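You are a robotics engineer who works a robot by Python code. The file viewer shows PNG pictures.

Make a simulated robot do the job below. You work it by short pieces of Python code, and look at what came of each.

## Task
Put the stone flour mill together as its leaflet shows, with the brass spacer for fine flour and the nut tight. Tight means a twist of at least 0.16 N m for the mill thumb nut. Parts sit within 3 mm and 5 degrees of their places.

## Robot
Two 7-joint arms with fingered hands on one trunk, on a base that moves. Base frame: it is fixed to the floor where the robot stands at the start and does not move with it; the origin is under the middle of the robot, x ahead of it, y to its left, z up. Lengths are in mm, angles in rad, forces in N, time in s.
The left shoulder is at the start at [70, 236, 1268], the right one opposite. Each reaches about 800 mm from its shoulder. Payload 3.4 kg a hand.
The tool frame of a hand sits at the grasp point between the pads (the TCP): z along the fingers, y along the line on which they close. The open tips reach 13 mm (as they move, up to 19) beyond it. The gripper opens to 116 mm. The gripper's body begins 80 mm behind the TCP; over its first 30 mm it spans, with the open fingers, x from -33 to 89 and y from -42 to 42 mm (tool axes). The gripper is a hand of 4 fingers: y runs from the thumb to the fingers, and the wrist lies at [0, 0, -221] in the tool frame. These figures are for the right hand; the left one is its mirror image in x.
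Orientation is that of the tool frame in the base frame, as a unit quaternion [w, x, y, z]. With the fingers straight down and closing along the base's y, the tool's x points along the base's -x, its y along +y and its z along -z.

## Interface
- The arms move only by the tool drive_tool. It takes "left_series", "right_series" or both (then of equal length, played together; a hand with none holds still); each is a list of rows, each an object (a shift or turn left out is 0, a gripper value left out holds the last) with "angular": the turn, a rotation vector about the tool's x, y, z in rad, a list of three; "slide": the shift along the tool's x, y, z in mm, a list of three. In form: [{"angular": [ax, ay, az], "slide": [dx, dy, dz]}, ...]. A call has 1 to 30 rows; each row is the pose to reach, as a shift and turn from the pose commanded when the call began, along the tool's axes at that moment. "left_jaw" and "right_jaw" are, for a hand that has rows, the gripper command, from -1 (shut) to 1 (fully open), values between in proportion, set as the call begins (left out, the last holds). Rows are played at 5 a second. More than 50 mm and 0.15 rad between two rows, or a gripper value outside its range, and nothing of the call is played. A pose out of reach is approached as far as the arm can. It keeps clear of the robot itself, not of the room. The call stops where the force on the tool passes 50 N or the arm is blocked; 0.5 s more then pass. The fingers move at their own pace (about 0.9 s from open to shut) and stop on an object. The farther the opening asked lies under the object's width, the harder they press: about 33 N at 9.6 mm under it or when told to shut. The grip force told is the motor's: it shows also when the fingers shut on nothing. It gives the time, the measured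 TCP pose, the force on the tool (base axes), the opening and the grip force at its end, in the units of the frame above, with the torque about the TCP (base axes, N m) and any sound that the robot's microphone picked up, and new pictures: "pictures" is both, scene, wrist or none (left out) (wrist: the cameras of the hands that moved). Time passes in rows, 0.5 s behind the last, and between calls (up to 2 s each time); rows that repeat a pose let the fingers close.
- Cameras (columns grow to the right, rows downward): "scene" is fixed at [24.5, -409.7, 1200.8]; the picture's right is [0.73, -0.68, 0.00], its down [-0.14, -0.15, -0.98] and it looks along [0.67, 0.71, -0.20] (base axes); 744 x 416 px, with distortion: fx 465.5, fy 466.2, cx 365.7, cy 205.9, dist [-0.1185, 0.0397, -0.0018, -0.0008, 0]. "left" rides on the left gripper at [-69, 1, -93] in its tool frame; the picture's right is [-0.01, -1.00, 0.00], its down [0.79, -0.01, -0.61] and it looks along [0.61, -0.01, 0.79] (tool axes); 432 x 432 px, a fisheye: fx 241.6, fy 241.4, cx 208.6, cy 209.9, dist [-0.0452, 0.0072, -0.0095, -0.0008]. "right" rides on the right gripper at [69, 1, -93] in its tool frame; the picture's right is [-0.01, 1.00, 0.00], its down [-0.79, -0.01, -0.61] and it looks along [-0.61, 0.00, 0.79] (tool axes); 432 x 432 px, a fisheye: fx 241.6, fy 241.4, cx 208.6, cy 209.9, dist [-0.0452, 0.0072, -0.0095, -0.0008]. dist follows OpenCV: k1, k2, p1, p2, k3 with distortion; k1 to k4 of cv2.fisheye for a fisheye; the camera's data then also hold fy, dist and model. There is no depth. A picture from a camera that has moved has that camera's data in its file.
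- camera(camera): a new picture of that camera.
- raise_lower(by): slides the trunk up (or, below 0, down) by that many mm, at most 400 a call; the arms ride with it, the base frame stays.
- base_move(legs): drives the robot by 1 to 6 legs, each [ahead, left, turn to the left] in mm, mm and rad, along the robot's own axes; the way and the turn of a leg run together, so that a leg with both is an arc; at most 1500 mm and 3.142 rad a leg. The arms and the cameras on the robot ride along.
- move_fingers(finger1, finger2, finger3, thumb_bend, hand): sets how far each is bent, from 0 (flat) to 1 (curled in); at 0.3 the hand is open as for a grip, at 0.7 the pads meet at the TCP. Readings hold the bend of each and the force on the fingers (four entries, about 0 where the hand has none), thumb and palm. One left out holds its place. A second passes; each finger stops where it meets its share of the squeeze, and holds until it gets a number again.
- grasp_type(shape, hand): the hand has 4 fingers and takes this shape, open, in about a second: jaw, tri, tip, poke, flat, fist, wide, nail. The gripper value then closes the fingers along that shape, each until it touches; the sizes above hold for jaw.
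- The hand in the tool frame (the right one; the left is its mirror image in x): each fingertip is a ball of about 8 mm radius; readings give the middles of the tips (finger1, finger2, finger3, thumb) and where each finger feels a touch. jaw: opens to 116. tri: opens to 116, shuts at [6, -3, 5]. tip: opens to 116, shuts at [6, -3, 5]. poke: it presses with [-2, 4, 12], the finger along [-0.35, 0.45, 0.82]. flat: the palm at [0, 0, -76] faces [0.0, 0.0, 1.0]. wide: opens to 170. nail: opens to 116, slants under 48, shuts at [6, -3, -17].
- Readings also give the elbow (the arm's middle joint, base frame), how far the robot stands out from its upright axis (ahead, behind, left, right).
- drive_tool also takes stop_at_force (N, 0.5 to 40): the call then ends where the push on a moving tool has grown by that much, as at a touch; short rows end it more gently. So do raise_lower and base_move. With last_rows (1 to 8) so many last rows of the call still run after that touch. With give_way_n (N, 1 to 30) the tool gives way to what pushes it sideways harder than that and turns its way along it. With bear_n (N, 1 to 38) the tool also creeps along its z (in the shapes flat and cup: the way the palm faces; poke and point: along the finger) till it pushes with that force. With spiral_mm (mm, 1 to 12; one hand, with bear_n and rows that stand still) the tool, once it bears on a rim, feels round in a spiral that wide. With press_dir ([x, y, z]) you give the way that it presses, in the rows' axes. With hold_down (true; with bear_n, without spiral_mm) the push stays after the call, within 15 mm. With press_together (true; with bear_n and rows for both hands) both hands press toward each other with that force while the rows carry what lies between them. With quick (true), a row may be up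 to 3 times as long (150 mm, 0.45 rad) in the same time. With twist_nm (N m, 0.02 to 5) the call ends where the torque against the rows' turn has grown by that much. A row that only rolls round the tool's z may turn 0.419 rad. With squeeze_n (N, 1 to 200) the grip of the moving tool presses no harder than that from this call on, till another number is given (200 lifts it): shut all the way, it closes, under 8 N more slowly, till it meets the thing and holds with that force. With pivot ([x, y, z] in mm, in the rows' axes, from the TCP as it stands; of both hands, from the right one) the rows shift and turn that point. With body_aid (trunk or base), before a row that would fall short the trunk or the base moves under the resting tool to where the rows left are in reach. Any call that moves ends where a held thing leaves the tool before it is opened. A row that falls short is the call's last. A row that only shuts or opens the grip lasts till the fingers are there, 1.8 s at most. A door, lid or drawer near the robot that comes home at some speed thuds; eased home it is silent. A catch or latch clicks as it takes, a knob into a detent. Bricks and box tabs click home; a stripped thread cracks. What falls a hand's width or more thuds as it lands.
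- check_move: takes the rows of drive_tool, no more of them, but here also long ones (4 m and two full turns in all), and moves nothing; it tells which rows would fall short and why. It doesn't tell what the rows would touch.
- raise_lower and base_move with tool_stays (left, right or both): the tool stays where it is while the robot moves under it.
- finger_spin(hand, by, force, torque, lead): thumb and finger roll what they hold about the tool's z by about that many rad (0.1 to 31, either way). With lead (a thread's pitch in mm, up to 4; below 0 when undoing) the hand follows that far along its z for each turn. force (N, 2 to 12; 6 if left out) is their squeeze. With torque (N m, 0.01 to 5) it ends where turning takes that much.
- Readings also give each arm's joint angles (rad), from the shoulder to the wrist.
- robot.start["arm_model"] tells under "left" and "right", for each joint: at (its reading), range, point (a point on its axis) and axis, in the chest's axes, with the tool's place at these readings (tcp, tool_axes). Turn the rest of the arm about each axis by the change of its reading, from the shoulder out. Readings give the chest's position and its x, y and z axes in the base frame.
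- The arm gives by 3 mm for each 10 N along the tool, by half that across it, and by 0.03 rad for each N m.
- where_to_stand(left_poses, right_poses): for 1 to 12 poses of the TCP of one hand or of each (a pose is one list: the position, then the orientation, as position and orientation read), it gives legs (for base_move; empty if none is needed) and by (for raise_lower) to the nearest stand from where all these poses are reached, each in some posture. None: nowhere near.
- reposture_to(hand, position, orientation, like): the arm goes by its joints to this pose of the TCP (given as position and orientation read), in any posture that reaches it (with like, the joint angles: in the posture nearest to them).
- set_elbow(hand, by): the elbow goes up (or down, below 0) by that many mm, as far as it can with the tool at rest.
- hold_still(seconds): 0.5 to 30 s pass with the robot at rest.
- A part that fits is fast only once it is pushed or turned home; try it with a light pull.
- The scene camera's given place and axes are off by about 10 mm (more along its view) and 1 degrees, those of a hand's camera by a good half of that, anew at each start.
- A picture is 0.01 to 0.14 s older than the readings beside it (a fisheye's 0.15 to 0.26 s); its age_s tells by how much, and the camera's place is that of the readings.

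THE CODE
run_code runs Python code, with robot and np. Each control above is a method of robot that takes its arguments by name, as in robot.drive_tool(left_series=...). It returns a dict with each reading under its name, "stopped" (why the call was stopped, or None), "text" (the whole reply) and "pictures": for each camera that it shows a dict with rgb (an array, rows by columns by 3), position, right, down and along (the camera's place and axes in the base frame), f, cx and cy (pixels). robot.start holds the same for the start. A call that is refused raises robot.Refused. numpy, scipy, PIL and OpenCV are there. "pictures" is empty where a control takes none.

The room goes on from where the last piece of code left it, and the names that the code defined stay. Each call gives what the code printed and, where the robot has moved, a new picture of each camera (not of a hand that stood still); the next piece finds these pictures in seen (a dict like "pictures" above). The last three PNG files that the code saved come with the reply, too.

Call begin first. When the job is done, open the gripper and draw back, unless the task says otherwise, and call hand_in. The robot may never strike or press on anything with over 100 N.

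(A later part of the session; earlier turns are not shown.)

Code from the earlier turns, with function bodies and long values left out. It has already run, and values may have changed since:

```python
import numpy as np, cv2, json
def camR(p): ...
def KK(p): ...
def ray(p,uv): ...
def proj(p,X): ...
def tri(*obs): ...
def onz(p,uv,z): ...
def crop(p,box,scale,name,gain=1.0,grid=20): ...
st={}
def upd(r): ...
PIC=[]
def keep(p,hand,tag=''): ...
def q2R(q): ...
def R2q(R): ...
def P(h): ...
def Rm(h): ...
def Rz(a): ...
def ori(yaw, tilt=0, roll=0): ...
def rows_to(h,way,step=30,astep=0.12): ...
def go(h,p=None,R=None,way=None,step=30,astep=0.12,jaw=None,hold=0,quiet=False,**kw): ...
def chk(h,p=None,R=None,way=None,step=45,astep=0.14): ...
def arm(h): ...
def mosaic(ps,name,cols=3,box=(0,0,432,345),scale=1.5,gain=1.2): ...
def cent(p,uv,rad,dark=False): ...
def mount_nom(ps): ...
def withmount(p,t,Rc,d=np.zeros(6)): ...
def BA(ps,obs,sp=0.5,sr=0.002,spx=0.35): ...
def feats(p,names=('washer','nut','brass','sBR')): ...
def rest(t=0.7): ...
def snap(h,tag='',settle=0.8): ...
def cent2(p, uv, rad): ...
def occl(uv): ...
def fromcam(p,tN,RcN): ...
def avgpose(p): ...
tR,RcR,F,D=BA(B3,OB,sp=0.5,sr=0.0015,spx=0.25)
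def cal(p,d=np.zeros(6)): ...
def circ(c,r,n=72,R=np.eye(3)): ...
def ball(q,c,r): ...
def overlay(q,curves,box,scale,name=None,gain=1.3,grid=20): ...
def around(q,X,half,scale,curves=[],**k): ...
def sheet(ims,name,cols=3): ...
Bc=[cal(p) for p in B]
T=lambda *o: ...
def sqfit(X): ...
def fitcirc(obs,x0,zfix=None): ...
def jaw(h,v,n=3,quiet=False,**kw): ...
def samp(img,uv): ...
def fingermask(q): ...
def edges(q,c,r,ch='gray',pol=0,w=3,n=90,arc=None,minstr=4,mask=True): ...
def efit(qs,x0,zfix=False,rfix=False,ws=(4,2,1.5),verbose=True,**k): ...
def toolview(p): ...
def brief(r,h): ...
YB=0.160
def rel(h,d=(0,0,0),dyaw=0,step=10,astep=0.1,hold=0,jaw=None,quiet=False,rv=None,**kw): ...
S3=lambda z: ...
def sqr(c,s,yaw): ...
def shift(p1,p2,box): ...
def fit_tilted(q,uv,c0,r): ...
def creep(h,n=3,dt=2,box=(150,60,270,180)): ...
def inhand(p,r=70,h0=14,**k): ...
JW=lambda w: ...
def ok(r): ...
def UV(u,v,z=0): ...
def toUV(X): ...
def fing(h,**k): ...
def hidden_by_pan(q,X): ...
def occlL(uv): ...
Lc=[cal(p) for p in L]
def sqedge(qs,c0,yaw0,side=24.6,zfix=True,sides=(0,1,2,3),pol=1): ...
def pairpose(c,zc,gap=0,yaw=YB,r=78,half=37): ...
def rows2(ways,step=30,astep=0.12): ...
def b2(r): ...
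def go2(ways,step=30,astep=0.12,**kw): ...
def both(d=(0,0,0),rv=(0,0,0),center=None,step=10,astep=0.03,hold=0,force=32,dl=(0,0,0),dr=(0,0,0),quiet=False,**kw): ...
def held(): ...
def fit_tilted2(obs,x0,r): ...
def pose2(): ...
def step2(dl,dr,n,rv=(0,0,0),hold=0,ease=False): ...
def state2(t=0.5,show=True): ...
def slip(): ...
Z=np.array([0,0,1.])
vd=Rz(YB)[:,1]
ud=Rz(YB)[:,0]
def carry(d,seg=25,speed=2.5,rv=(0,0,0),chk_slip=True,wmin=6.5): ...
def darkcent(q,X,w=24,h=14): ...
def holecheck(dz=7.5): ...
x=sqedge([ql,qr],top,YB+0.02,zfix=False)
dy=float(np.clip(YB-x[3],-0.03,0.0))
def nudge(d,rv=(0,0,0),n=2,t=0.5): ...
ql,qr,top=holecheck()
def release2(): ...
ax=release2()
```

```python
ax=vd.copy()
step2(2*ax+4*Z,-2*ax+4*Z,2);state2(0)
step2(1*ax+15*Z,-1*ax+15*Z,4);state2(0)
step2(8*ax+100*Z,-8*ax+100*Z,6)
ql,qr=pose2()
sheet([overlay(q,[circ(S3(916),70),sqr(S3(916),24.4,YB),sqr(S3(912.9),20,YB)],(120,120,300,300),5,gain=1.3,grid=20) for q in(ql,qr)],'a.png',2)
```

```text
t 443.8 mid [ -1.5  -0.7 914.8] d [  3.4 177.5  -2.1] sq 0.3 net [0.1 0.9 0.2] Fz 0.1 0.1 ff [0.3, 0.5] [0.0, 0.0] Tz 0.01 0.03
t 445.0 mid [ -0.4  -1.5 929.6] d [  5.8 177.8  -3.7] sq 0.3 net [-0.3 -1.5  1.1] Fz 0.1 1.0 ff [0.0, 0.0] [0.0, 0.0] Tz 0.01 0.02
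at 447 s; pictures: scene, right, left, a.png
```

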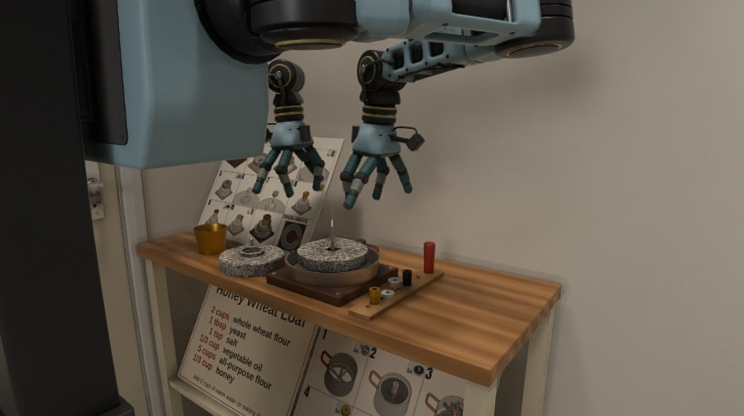

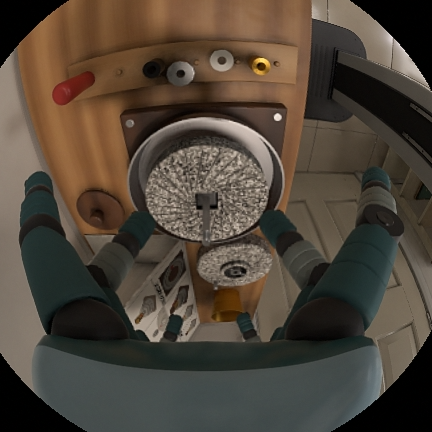

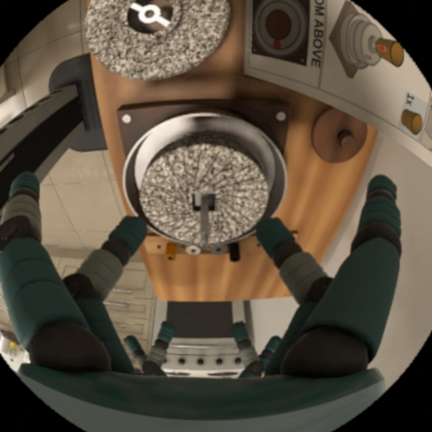

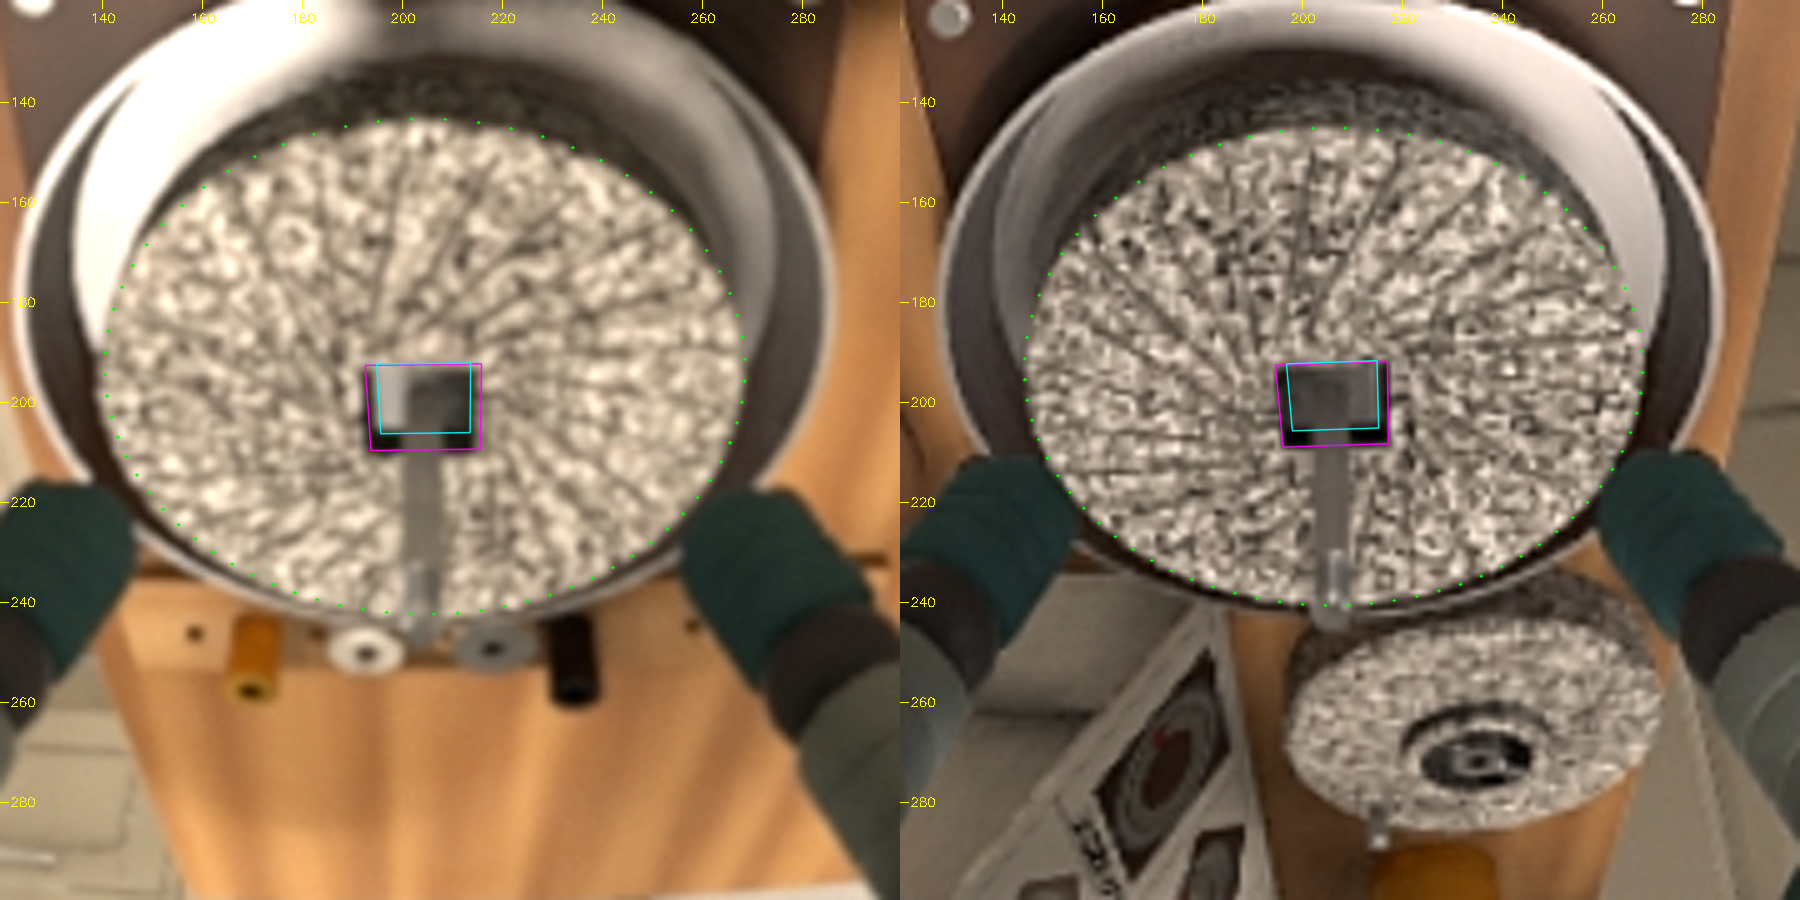

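```python
ok(go('left',UV(-60,280,1100),ori(YB+1.57),jaw=1))
ok(go('right',UV(-57,-143,960),ori(YB+np.pi/2),jaw=1))
for shp in('tri','tip'):
    upd(robot.grasp_type(shape=shp,hand='right'))
    for v in(-0.3,-0.7): jaw('right',v,5)
    p=snap('right');crop(p,(60,60,360,345),3,shp+'.png',1.3)
```

```text
left t 449.3 p [490.8, 547.7, 1099.8] yaw 1.732 z [ 0.    -0.003 -1.   ] F [-0.1, 0.2, -1.2] T [0.02, 0.01, 0.04] w 115.1 g 0.0
right t 450.7 p [559.9, 130.0, 961.3] yaw 1.732 z [ 0. -0. -1.] F [0.1, 0.7, -0.8] T [0.03, 0.02, 0.05] w 116.3 g 0.0
right t 454.0 p [560.0, 130.2, 961.4] yaw 1.732 z [ 0. -0. -1.] F [-0.08, 0.0, 0.07] T [-0.02, 0.01, 0.01] w 40.3 g 0.0
   tips [[18.5, 27.7, 5.4], [-19.9, 28.2, 5.2], [-19.2, -27.8, 5.1], [18.8, -28.2, 4.8]] ff [0.0, 0.1, 0.0, 0.0, 0.1, 0.0] bend [0.56, 0.56, 0.56, 0.56]
right t 455.8 p [560.0, 130.2, 961.4] yaw 1.732 z [ 0. -0. -1.] F [-0.13, 0.1, -0.19] T [-0.03, 0.02, -0.02] w 17.2 g 0.0
   tips [[18.9, 16.7, 5.2], [-19.4, 16.0, 3.7], [-18.8, -16.9, 4.4], [17.9, -16.0, 4.4]] ff [0.0, 0.0, 0.1, 0.0, 0.0, 0.0] bend [0.64, 0.64, 0.64, 0.64]
right t 459.9 p [560.0, 130.3, 961.4] yaw 1.732 z [ 0. -0. -1.] F [-0.14, -0.05, -0.04] T [0.0, 0.03, 0.0] w 39.9 g 0.1
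   tips [[19.5, 28.5, 4.1], [-18.5, 28.2, 3.6], [-19.0, -28.4, 5.0], [18.3, -28.1, 4.8]] ff [0.0, 0.0, 0.0, 0.0, 0.1, 0.0] bend [0.56, 0.56, 0.56, 0.56]
right t 461.7 p [560.0, 130.3, 961.4] yaw 1.732 z [ 0. -0. -1.] F [0.01, -0.26, -0.05] T [-0.01, 0.02, 0.03] w 17.3 g 0.0
   tips [[18.6, 15.9, 4.3], [-18.7, 16.7, 4.0], [-18.8, -17.3, 4.8], [18.7, -17.6, 4.7]] ff [0.1, 0.0, 0.1, 0.0, 0.1, 0.1] bend [0.64, 0.64, 0.64, 0.64]
at 463 s; pictures: scene, right, left, tri.png, tip.png
```

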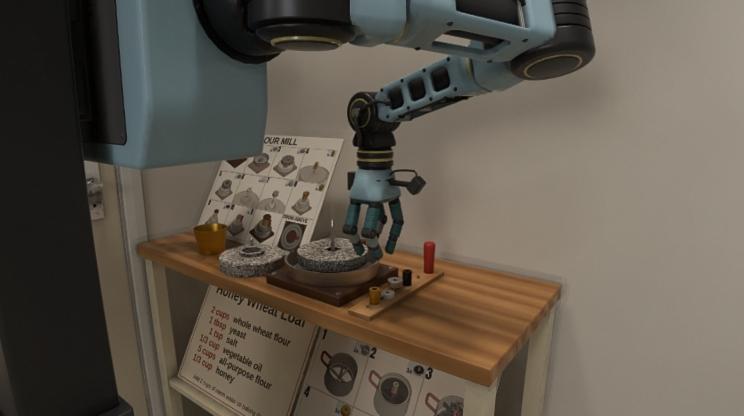

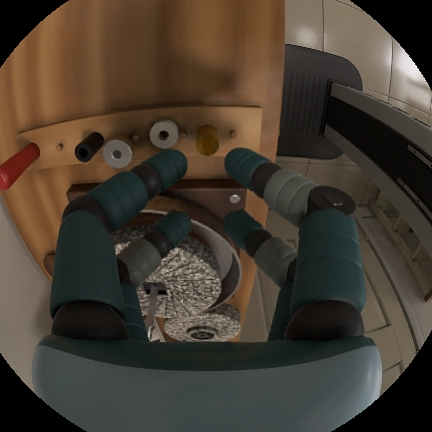

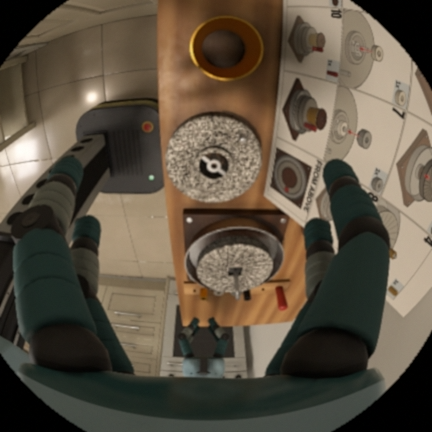

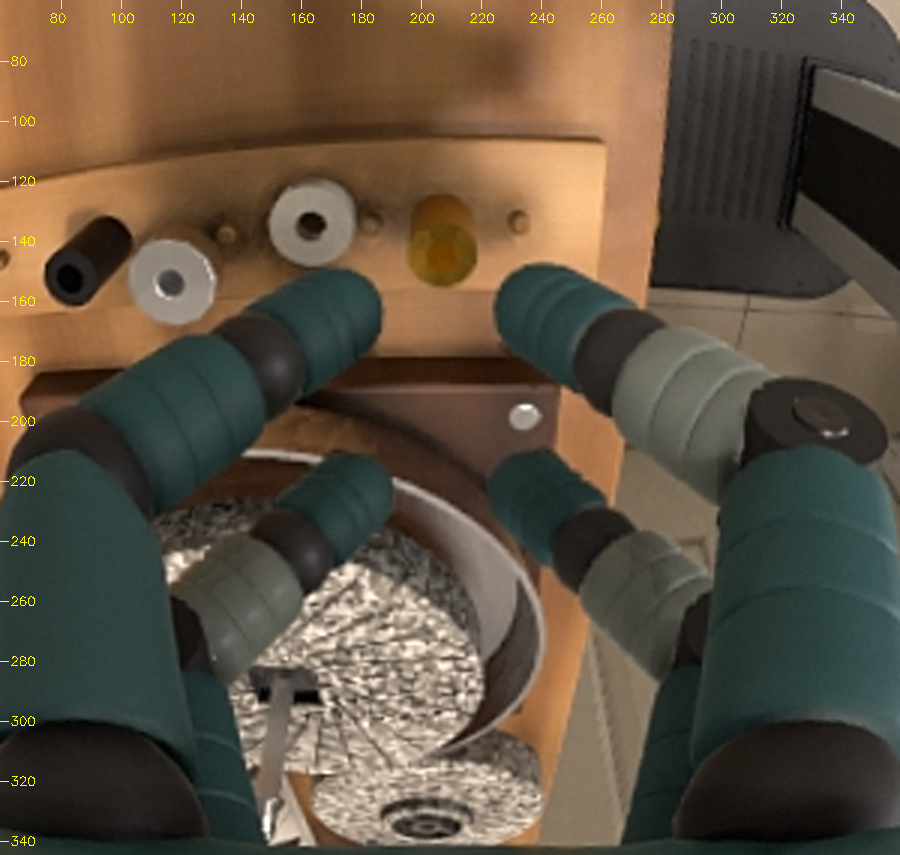

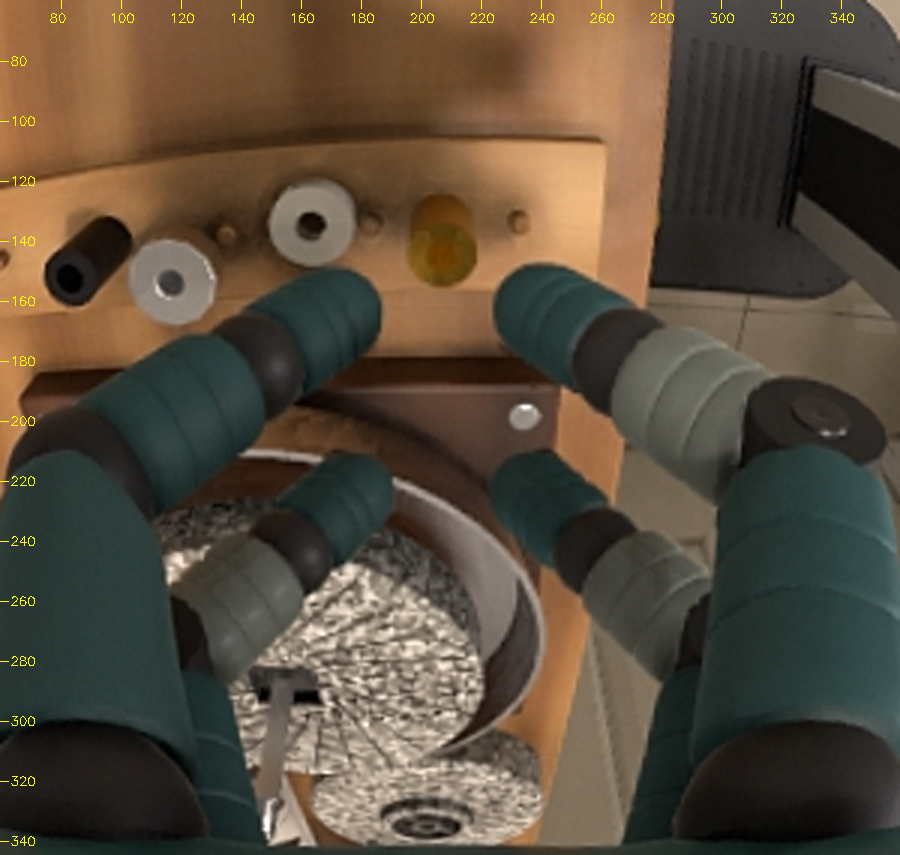

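```python
upd(robot.grasp_type(shape='jaw',hand='right'))
JJ=lambda w:2*w/116-1
jaw('right',JJ(34),4,quiet=True)
RV=ori(YB+np.pi/2)
def tcp_for(X,R,off=(19,0,5)): return np.array(X,float)-R@np.array(off,float)
ok(go('right',tcp_for(F['brass']+[0,0,22],RV),RV))
p=snap('right');q=cal(p);print(q['tcp'],(q['R'].T@(F['brass']-q['tcp'])).round(1))
around(q,F['brass'],45,12,[circ(F['brass'],9),circ(F['brass'],4.5),circ(F['brass']-[0,0,29],9)],name='a.png',gain=1.5,grid=10)
```

```text
right t 466.6 p [556.1, 148.6, 915.1] yaw 1.732 z [-0.001 -0.002 -1.   ] F [0.1, 0.1, -1.5] T [0.01, 0.0, -0.02] w 33.5 g 0.1
[557.28745074 149.85425448 915.90566562] [19.6  0.7 27.2]
at 467 s; pictures: scene, right, a.png
```

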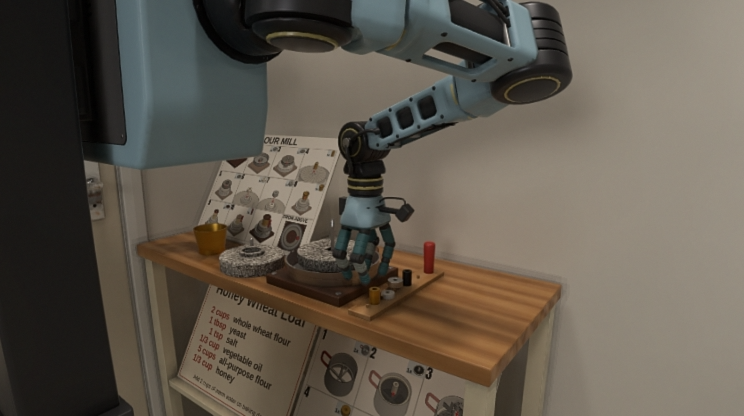

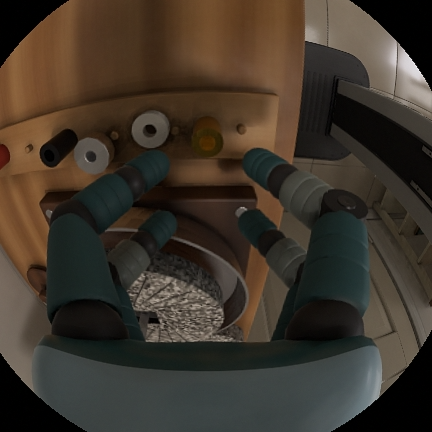

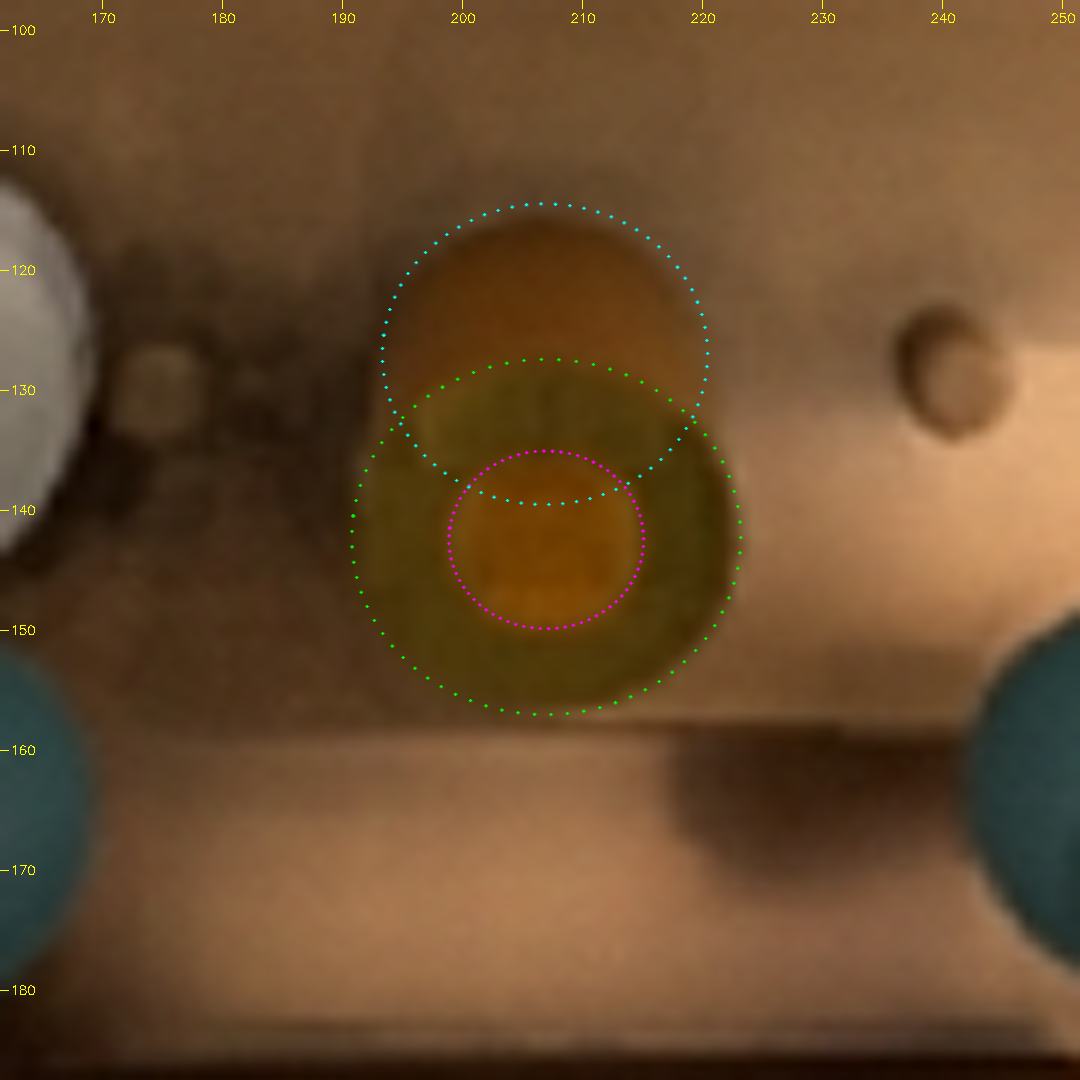

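```python
d=tcp_for(F['brass']-[0,0,7.5],RV)-q['tcp']
ok(rel('right',d,step=3,jaw=JJ(28),stop_at_force=3))
p=snap('right');q=cal(p);print(q['tcp'],(q['R'].T@(F['brass']-q['tcp'])).round(1));p_before=p
jaw('right',-1,8,squeeze_n=12);print(st.get('right_touch'))
ok(rel('right',(0,0,15),step=4))
p=snap('right');q=cal(p);print(st['right_finger forces'],st.get('right_touch'))
def tl(q,x): return q['tcp']+q['R']@np.array(x,float)
def tcirc(q,x,r): return circ(tl(q,x),r,R=q['R'])
sheet([overlay(k,[tcirc(k,(19,0,-2.5),9),tcirc(k,(19,0,-2.5),4.5),tcirc(k,(19,0,25),9)],(165,115,250,200),10,gain=1.8,grid=10) for k in(cal(p_before),q)],'a.png',2)
```

```text
right t 469.9 p [555.7, 149.5, 886.2] yaw 1.732 z [ 0. -0. -1.] F [0.6, -0.7, -0.7] T [-0.01, -0.01, 0.0] w 28.7 g 0.0
[556.08696274 150.12720521 885.38612773] [20.1 -0.4 -3.3]
right t 473.1 p [556.2, 149.7, 884.8] yaw 1.732 z [ 0. -0. -1.] F [-0.16, -0.09, 0.0] T [0.01, -0.01, 0.03] w 10.7 g 12.1
   tips [[19.3, 13.9, 4.2], [-18.0, 4.7, 4.3], [-19.0, -5.4, 4.1], [18.3, -15.1, 4.0]] ff [10.6, 0.0, 0.0, 0.0, 10.5, 0.0] bend [0.66, 0.71, 0.71, 0.64]
[[17.7, 8.3, 4.0], None, None, [18.9, -8.4, 3.8]]
right t 474.3 p [555.0, 148.9, 900.2] yaw 1.732 z [ 0. -0. -1.] F [0.7, -0.3, -0.4] T [0.04, 0.01, 0.0] w 10.7 g 11.8
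[10.4, 0.0, 0.0, 0.0, 10.6, 0.0] [[17.7, 7.5, 3.9], None, None, [18.9, -8.9, 3.6]]
at 475 s; pictures: scene, right, a.png
```

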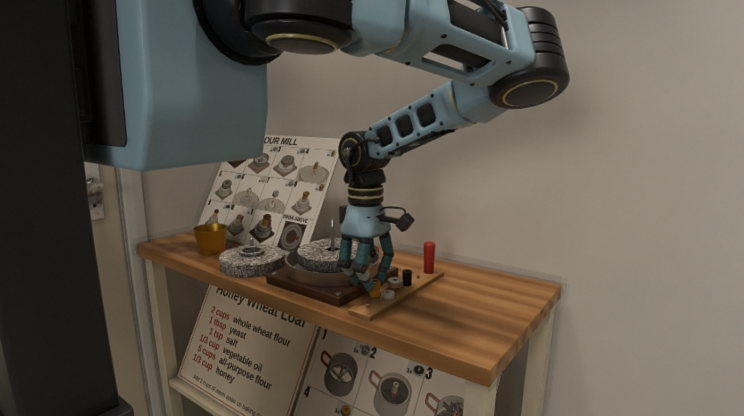

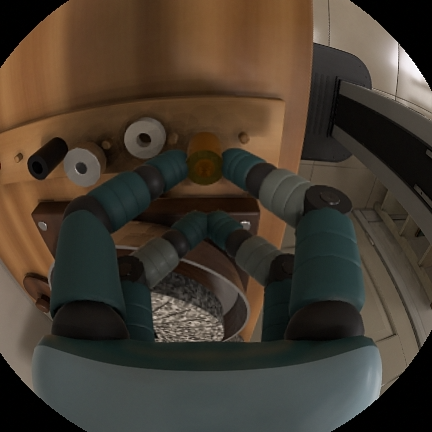

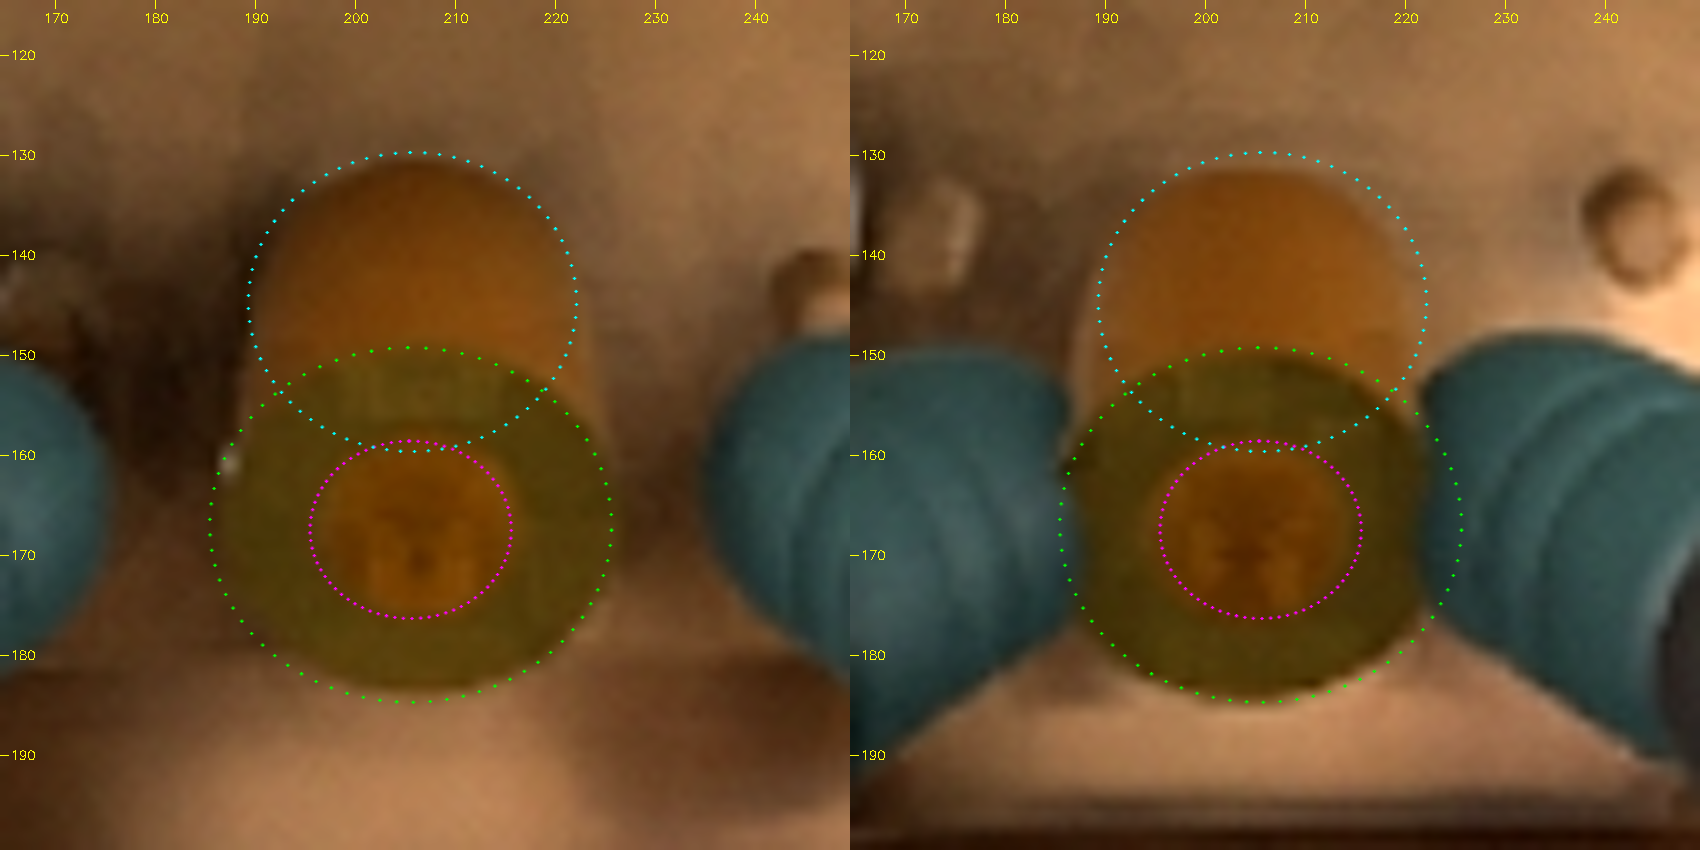

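```python
RP=ori(YB+np.pi)
BOT=np.array([19,-0.5,25.])
ok(rel('right',(0,0,125),step=15))
ok(go('right',tcp_for(S3(1000),RP,BOT),RP,step=15));arm('right')
ok(go('left',UV(0,140,985),ori(YB+np.pi/2,-0.1),step=20));arm('left')
q=cal(snap('right'))
ok(rel('right',S3(984)-tl(q,BOT),step=4))
def look2(curves_tool,X,half=32,scale=13,gain=1.6,extra=[]):
    ql,qr=pose2();cv=[tcirc(qr,x,r) for x,r in curves_tool]+[circ(S3(978.6),3.3),np.array([S3(930),S3(978.6)])]+extra
    sheet([around(ql,X,half,scale,cv,gain=gain,grid=10),around(qr,X,half*2,scale/2,cv,gain=gain,grid=10)],'a.png',2)
    print('part in uv',toUV(tl(qr,curves_tool[0][0])),'tcp',qr['tcp'].round(1));return ql,qr
ql,qr=look2([(BOT,9),((19,-0.5,-2.5),9)],S3(985))
```

```text
right t 477.4 p [554.8, 148.9, 1025.5] yaw 1.732 z [ 0. -0. -1.] F [0.0, 0.5, -0.3] T [-0.01, 0.01, 0.01] w 10.6 g 12.4
right t 481.0 p [575.1, 277.7, 1024.8] yaw -2.983 z [ 0.    -0.002 -1.   ] F [-0.2, 0.1, 0.0] T [-0.03, 0.01, 0.0] w 10.6 g 12.0
right [1.588, 0.063, -1.731, 1.497, -1.543, 1.415, -0.161] elbow [542.9, -23.8, 1292.8] chest [174.6, 153.6, 1293.6] out [514.0, 263.0, 575.0, 294.0]
left t 483.6 p [570.1, 417.3, 984.1] yaw 1.732 z [ 0.016 -0.095 -0.995] F [-0.3, -0.1, -0.6] T [-0.05, 0.01, -0.02] w 115.1 g 0.1
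left [1.724, 0.981, -2.021, 1.963, -1.562, 1.157, 0.972] elbow [349.7, 631.1, 1306.3] chest [175.0, 153.8, 1290.6] out [514.0, 263.0, 523.0, 294.0]
right t 485.6 p [574.9, 277.4, 1009.1] yaw -2.983 z [ 0.002 -0.004 -1.   ] F [0.1, 0.2, -1.3] T [-0.01, 0.04, -0.02] w 10.7 g 12.6
part in uv [  0.    0.  983.6] tcp [ 575.   277.4 1008.6]
at 486 s; pictures: scene, right, left, a.png
```

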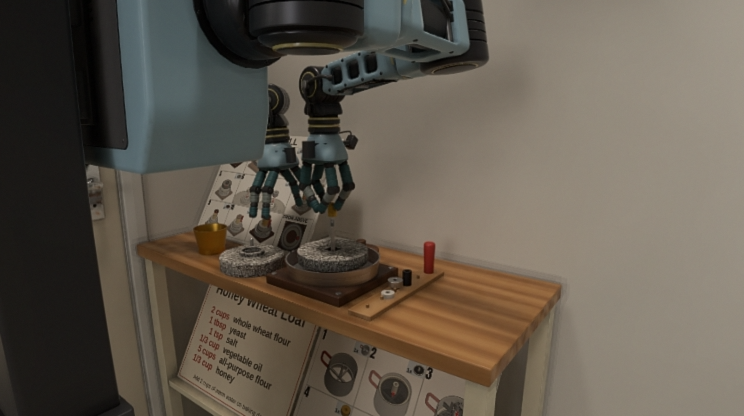

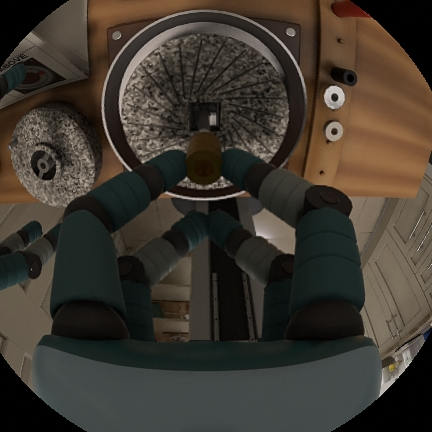

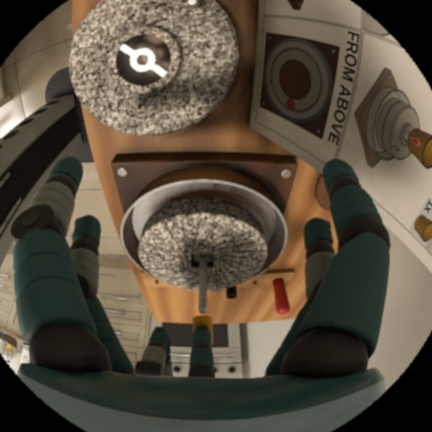

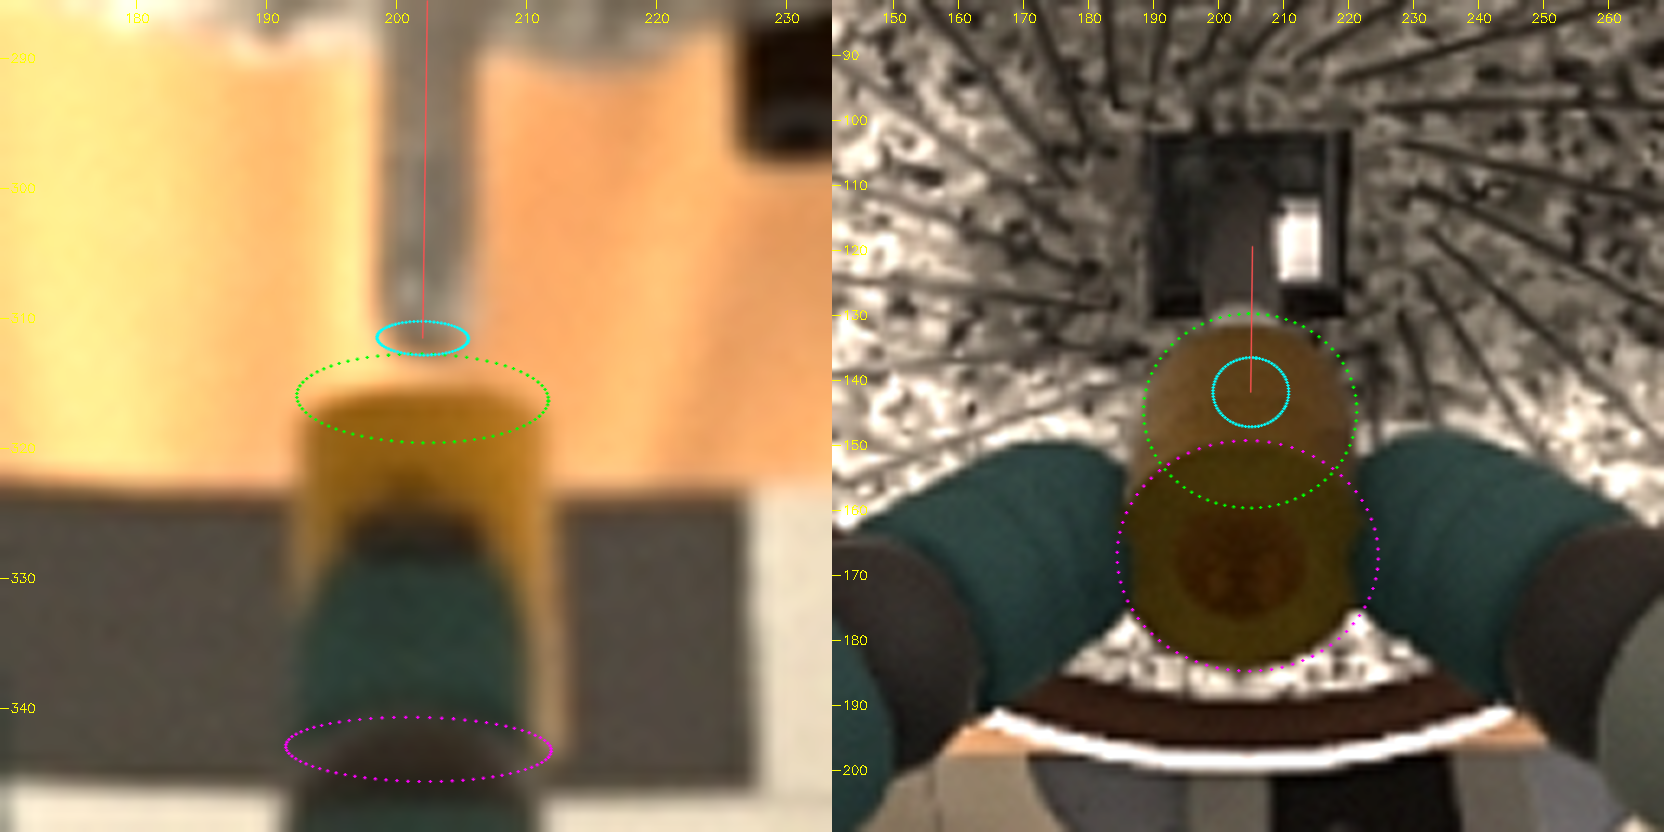

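```python
r=rel('right',(0,0,-22),step=1.2,stop_at_force=3)
ql,qr=look2([(BOT,9),((19,-0.5,-2.5),9)],S3(975))
print(st['right_mean force'])
```

```text
right t 490.4 p [575.9, 278.3, 987.3] yaw -2.983 z [ 0.002 -0.002 -1.   ] F [0.3, -0.2, -0.2] T [0.02, 0.0, 0.0] w 10.7 g 12.0
part in uv [  0.9  -0.5 962.3] tcp [576.  277.1 987.3]
[-0.17, 0.48, 0.42]
at 491 s; pictures: scene, right, a.png
```

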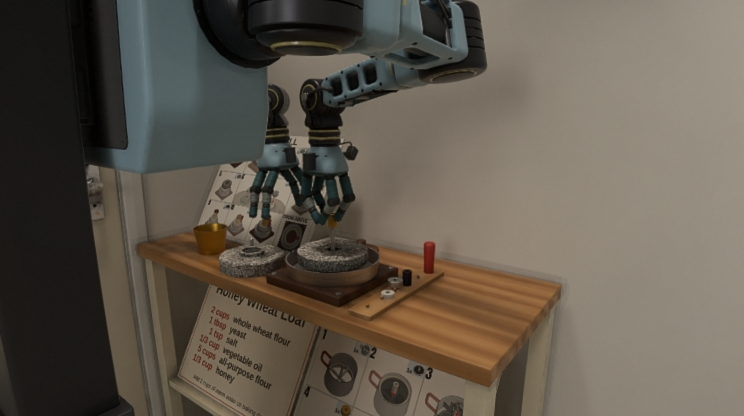

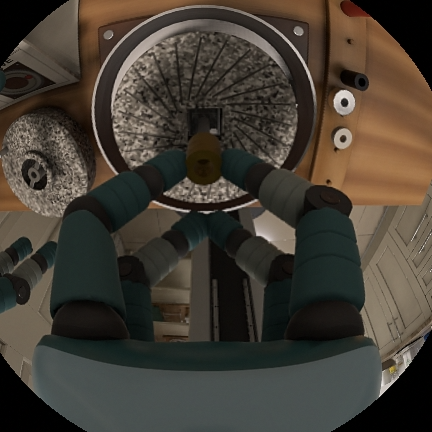

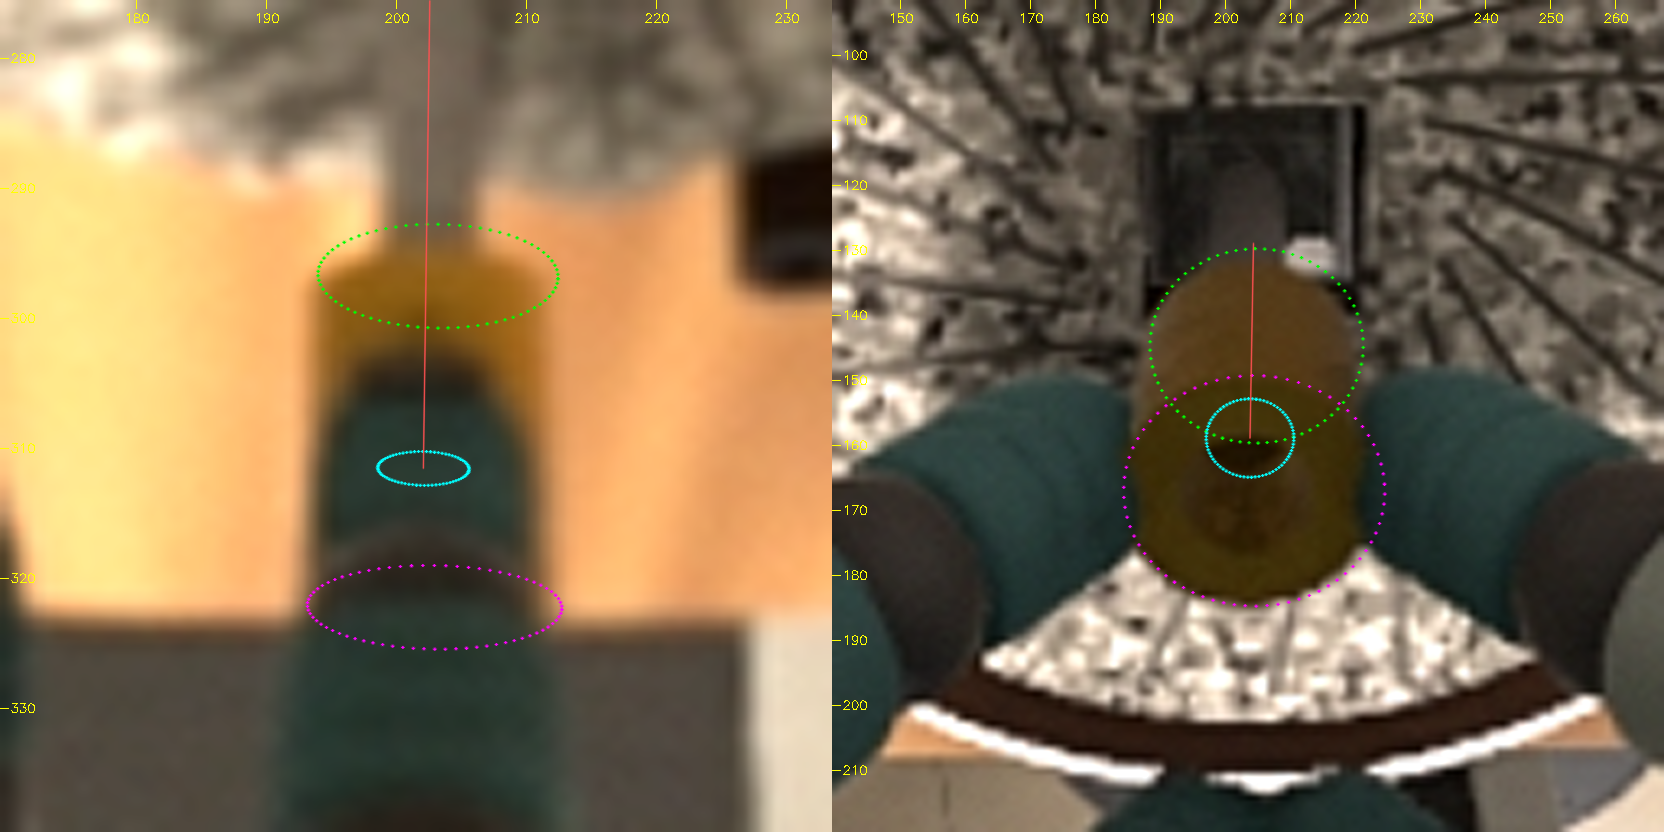

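```python
r=rel('right',(-0.3,0,-44),step=2.5,stop_at_force=4)
if not r['stopped']: r=rel('right',(0,0,-14),step=1,stop_at_force=4)
ql,qr=look2([((19,-0.5,22.5),9),((19,-0.5,-2.5),9)],S3(930))
print(st['right_mean force'],st['right_finger forces'])
```

```text
right t 495.1 p [574.8, 277.0, 943.7] yaw -2.983 z [ 0.002 -0.002 -1.   ] F [0.1, 0.4, 0.7] T [0.0, -0.01, -0.01] w 10.6 g 12.0
right t 497.9 p [575.4, 278.8, 935.4] yaw -2.983 z [ 0.002 -0.002 -1.   ] F [-0.5, 0.6, 1.0] T [-0.05, -0.01, -0.02] w 10.7 g 12.3
   >> stopped in row 12 (right hand): the force on the tool changed by as much as was asked; the commanded pose now lies on the row's line, as far along as the tool got
part in uv [ -0.1   0.2 912.9] tcp [574.8 277.6 935.4]
[0.02, -0.36, 1.26] [12.1, 0.0, 0.1, 0.0, 12.0, 0.1]
at 498 s; pictures: scene, right, a.png
```

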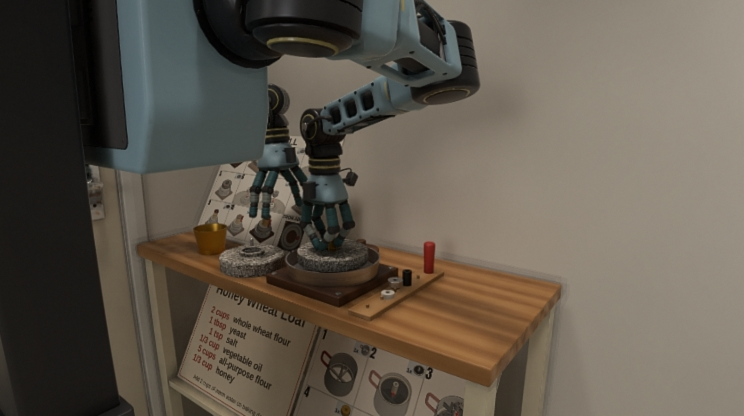

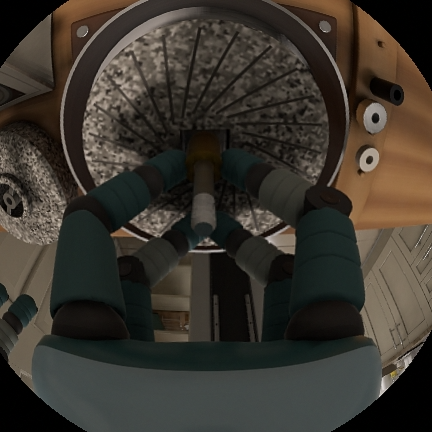

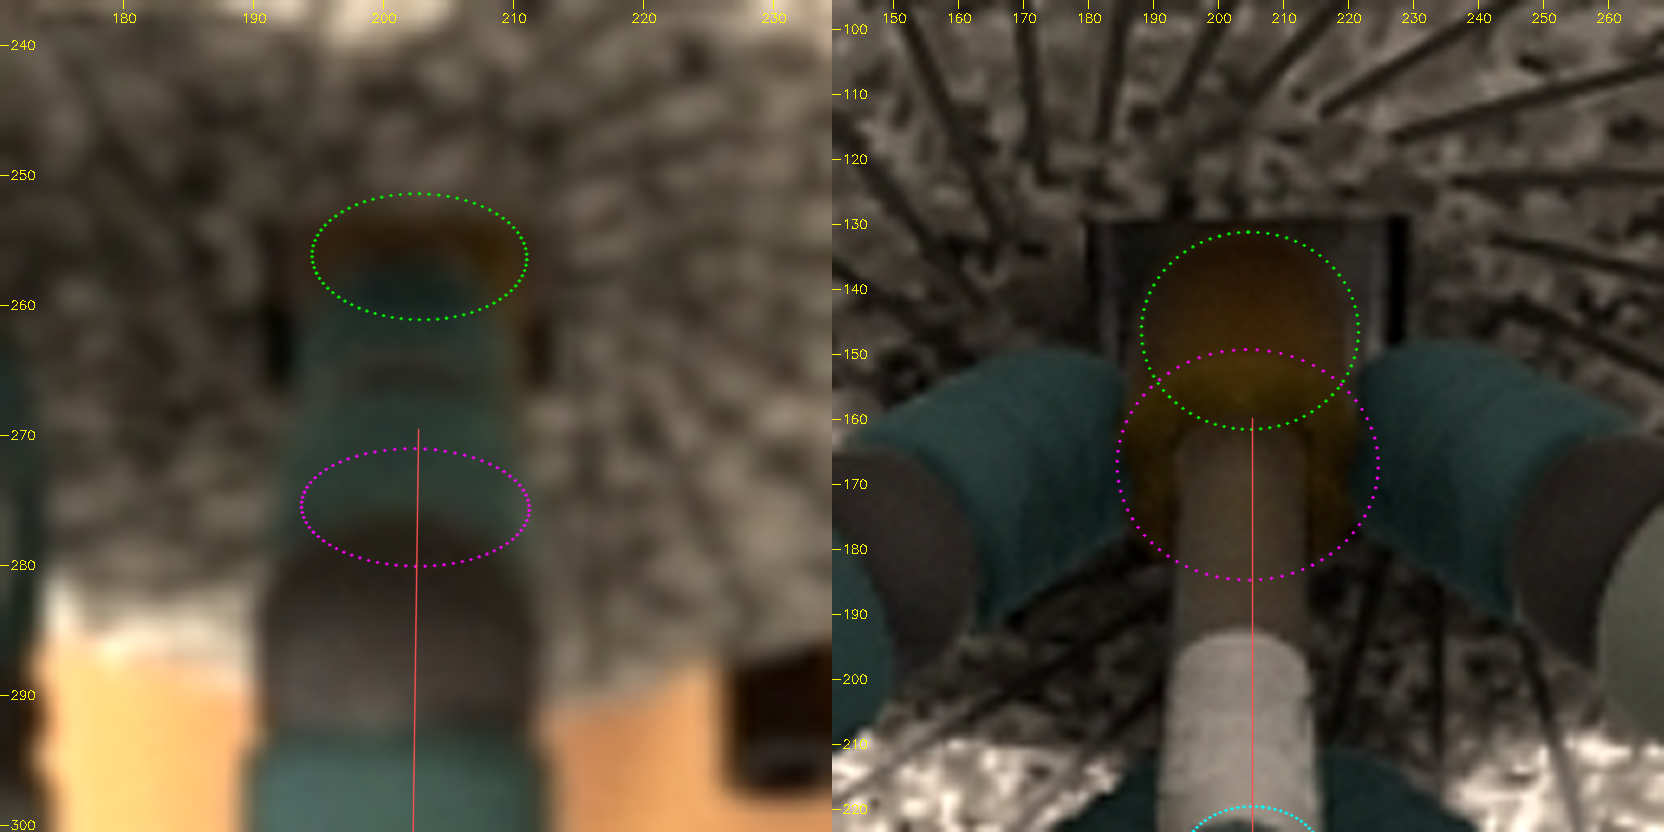

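```python
jaw('right',JJ(40),4,squeeze_n=200)
ok(rel('right',(0,0,90),step=10))
ql,qr=pose2()
sheet([around(q,S3(940),45,9,[circ(S3(938),9),circ(S3(978.6),3.3)],gain=1.5,grid=10) for q in(ql,qr)],'a.png',2)
hub=tri((Lc[0],(72.2,146.3)),(Lc[1],(163.2,146.5)),(Lc[2],(317.4,132.8)),(Lc[3],(208.1,124.5)),(Lc[4],(207,225)),(Bc[7],(352.8,113.2)));print('hub',hub,toUV(hub[0]))
peg=tri((Lc[0],(110,176.5)),(Lc[1],(211,187)),(Lc[3],(251,80)),(Lc[4],(243.7,193.7)),(Bc[7],(372.5,140.3)));print('peg top',peg,toUV(peg[0]),toUV(peg[0])-toUV(hub[0]))
hop=efit([Lc[i] for i in (0,1,2,4)],[493,625,905,40],ch='red',ws=(12,6,3,2),n=90);print(toUV(hop[:3]))
sheet([around(Lc[i],hop[:3],70,4,[circ(hop[:3],hop[3])],gain=1.3) for i in (0,1,2,4)],'b.png',4)
```

```text
right t 500.2 p [573.9, 277.5, 934.4] yaw -2.981 z [ 0.    -0.004 -1.   ] F [0.03, 0.03, 0.47] T [0.01, -0.01, 0.02] w 40.4 g 0.1
   tips [[19.0, 28.7, 3.9], [-19.0, 28.3, 3.9], [-19.7, -28.4, 4.1], [17.6, -27.5, 4.7]] ff [0.0, 0.0, 0.0, 0.0, 0.1, 0.0] bend [0.57, 0.56, 0.57, 0.56]
right t 502.5 p [573.7, 277.9, 1025.1] yaw -2.983 z [ 0.    -0.004 -1.   ] F [-0.4, 0.1, -1.0] T [0.02, 0.0, -0.02] w 40.4 g 0.2
hub (array([518.4, 467. , 889.3]), [0.3, 0.1, 0.6, 0.9, 0.8, 0.2]) [-44.7 195.8 889.3]
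peg top (array([547.4, 516.1, 897.3]), [0.5, 0.8, 1.6, 1.6, 0.3]) [ -8.2 239.7 897.3] [36.5 43.9  8. ]
[501.54 629.45 911.71  37.62] mad 0.30 [90, 72, 90, 90]
[-35.4 358.9 911.7]
at 503 s; pictures: scene, right, a.png
```

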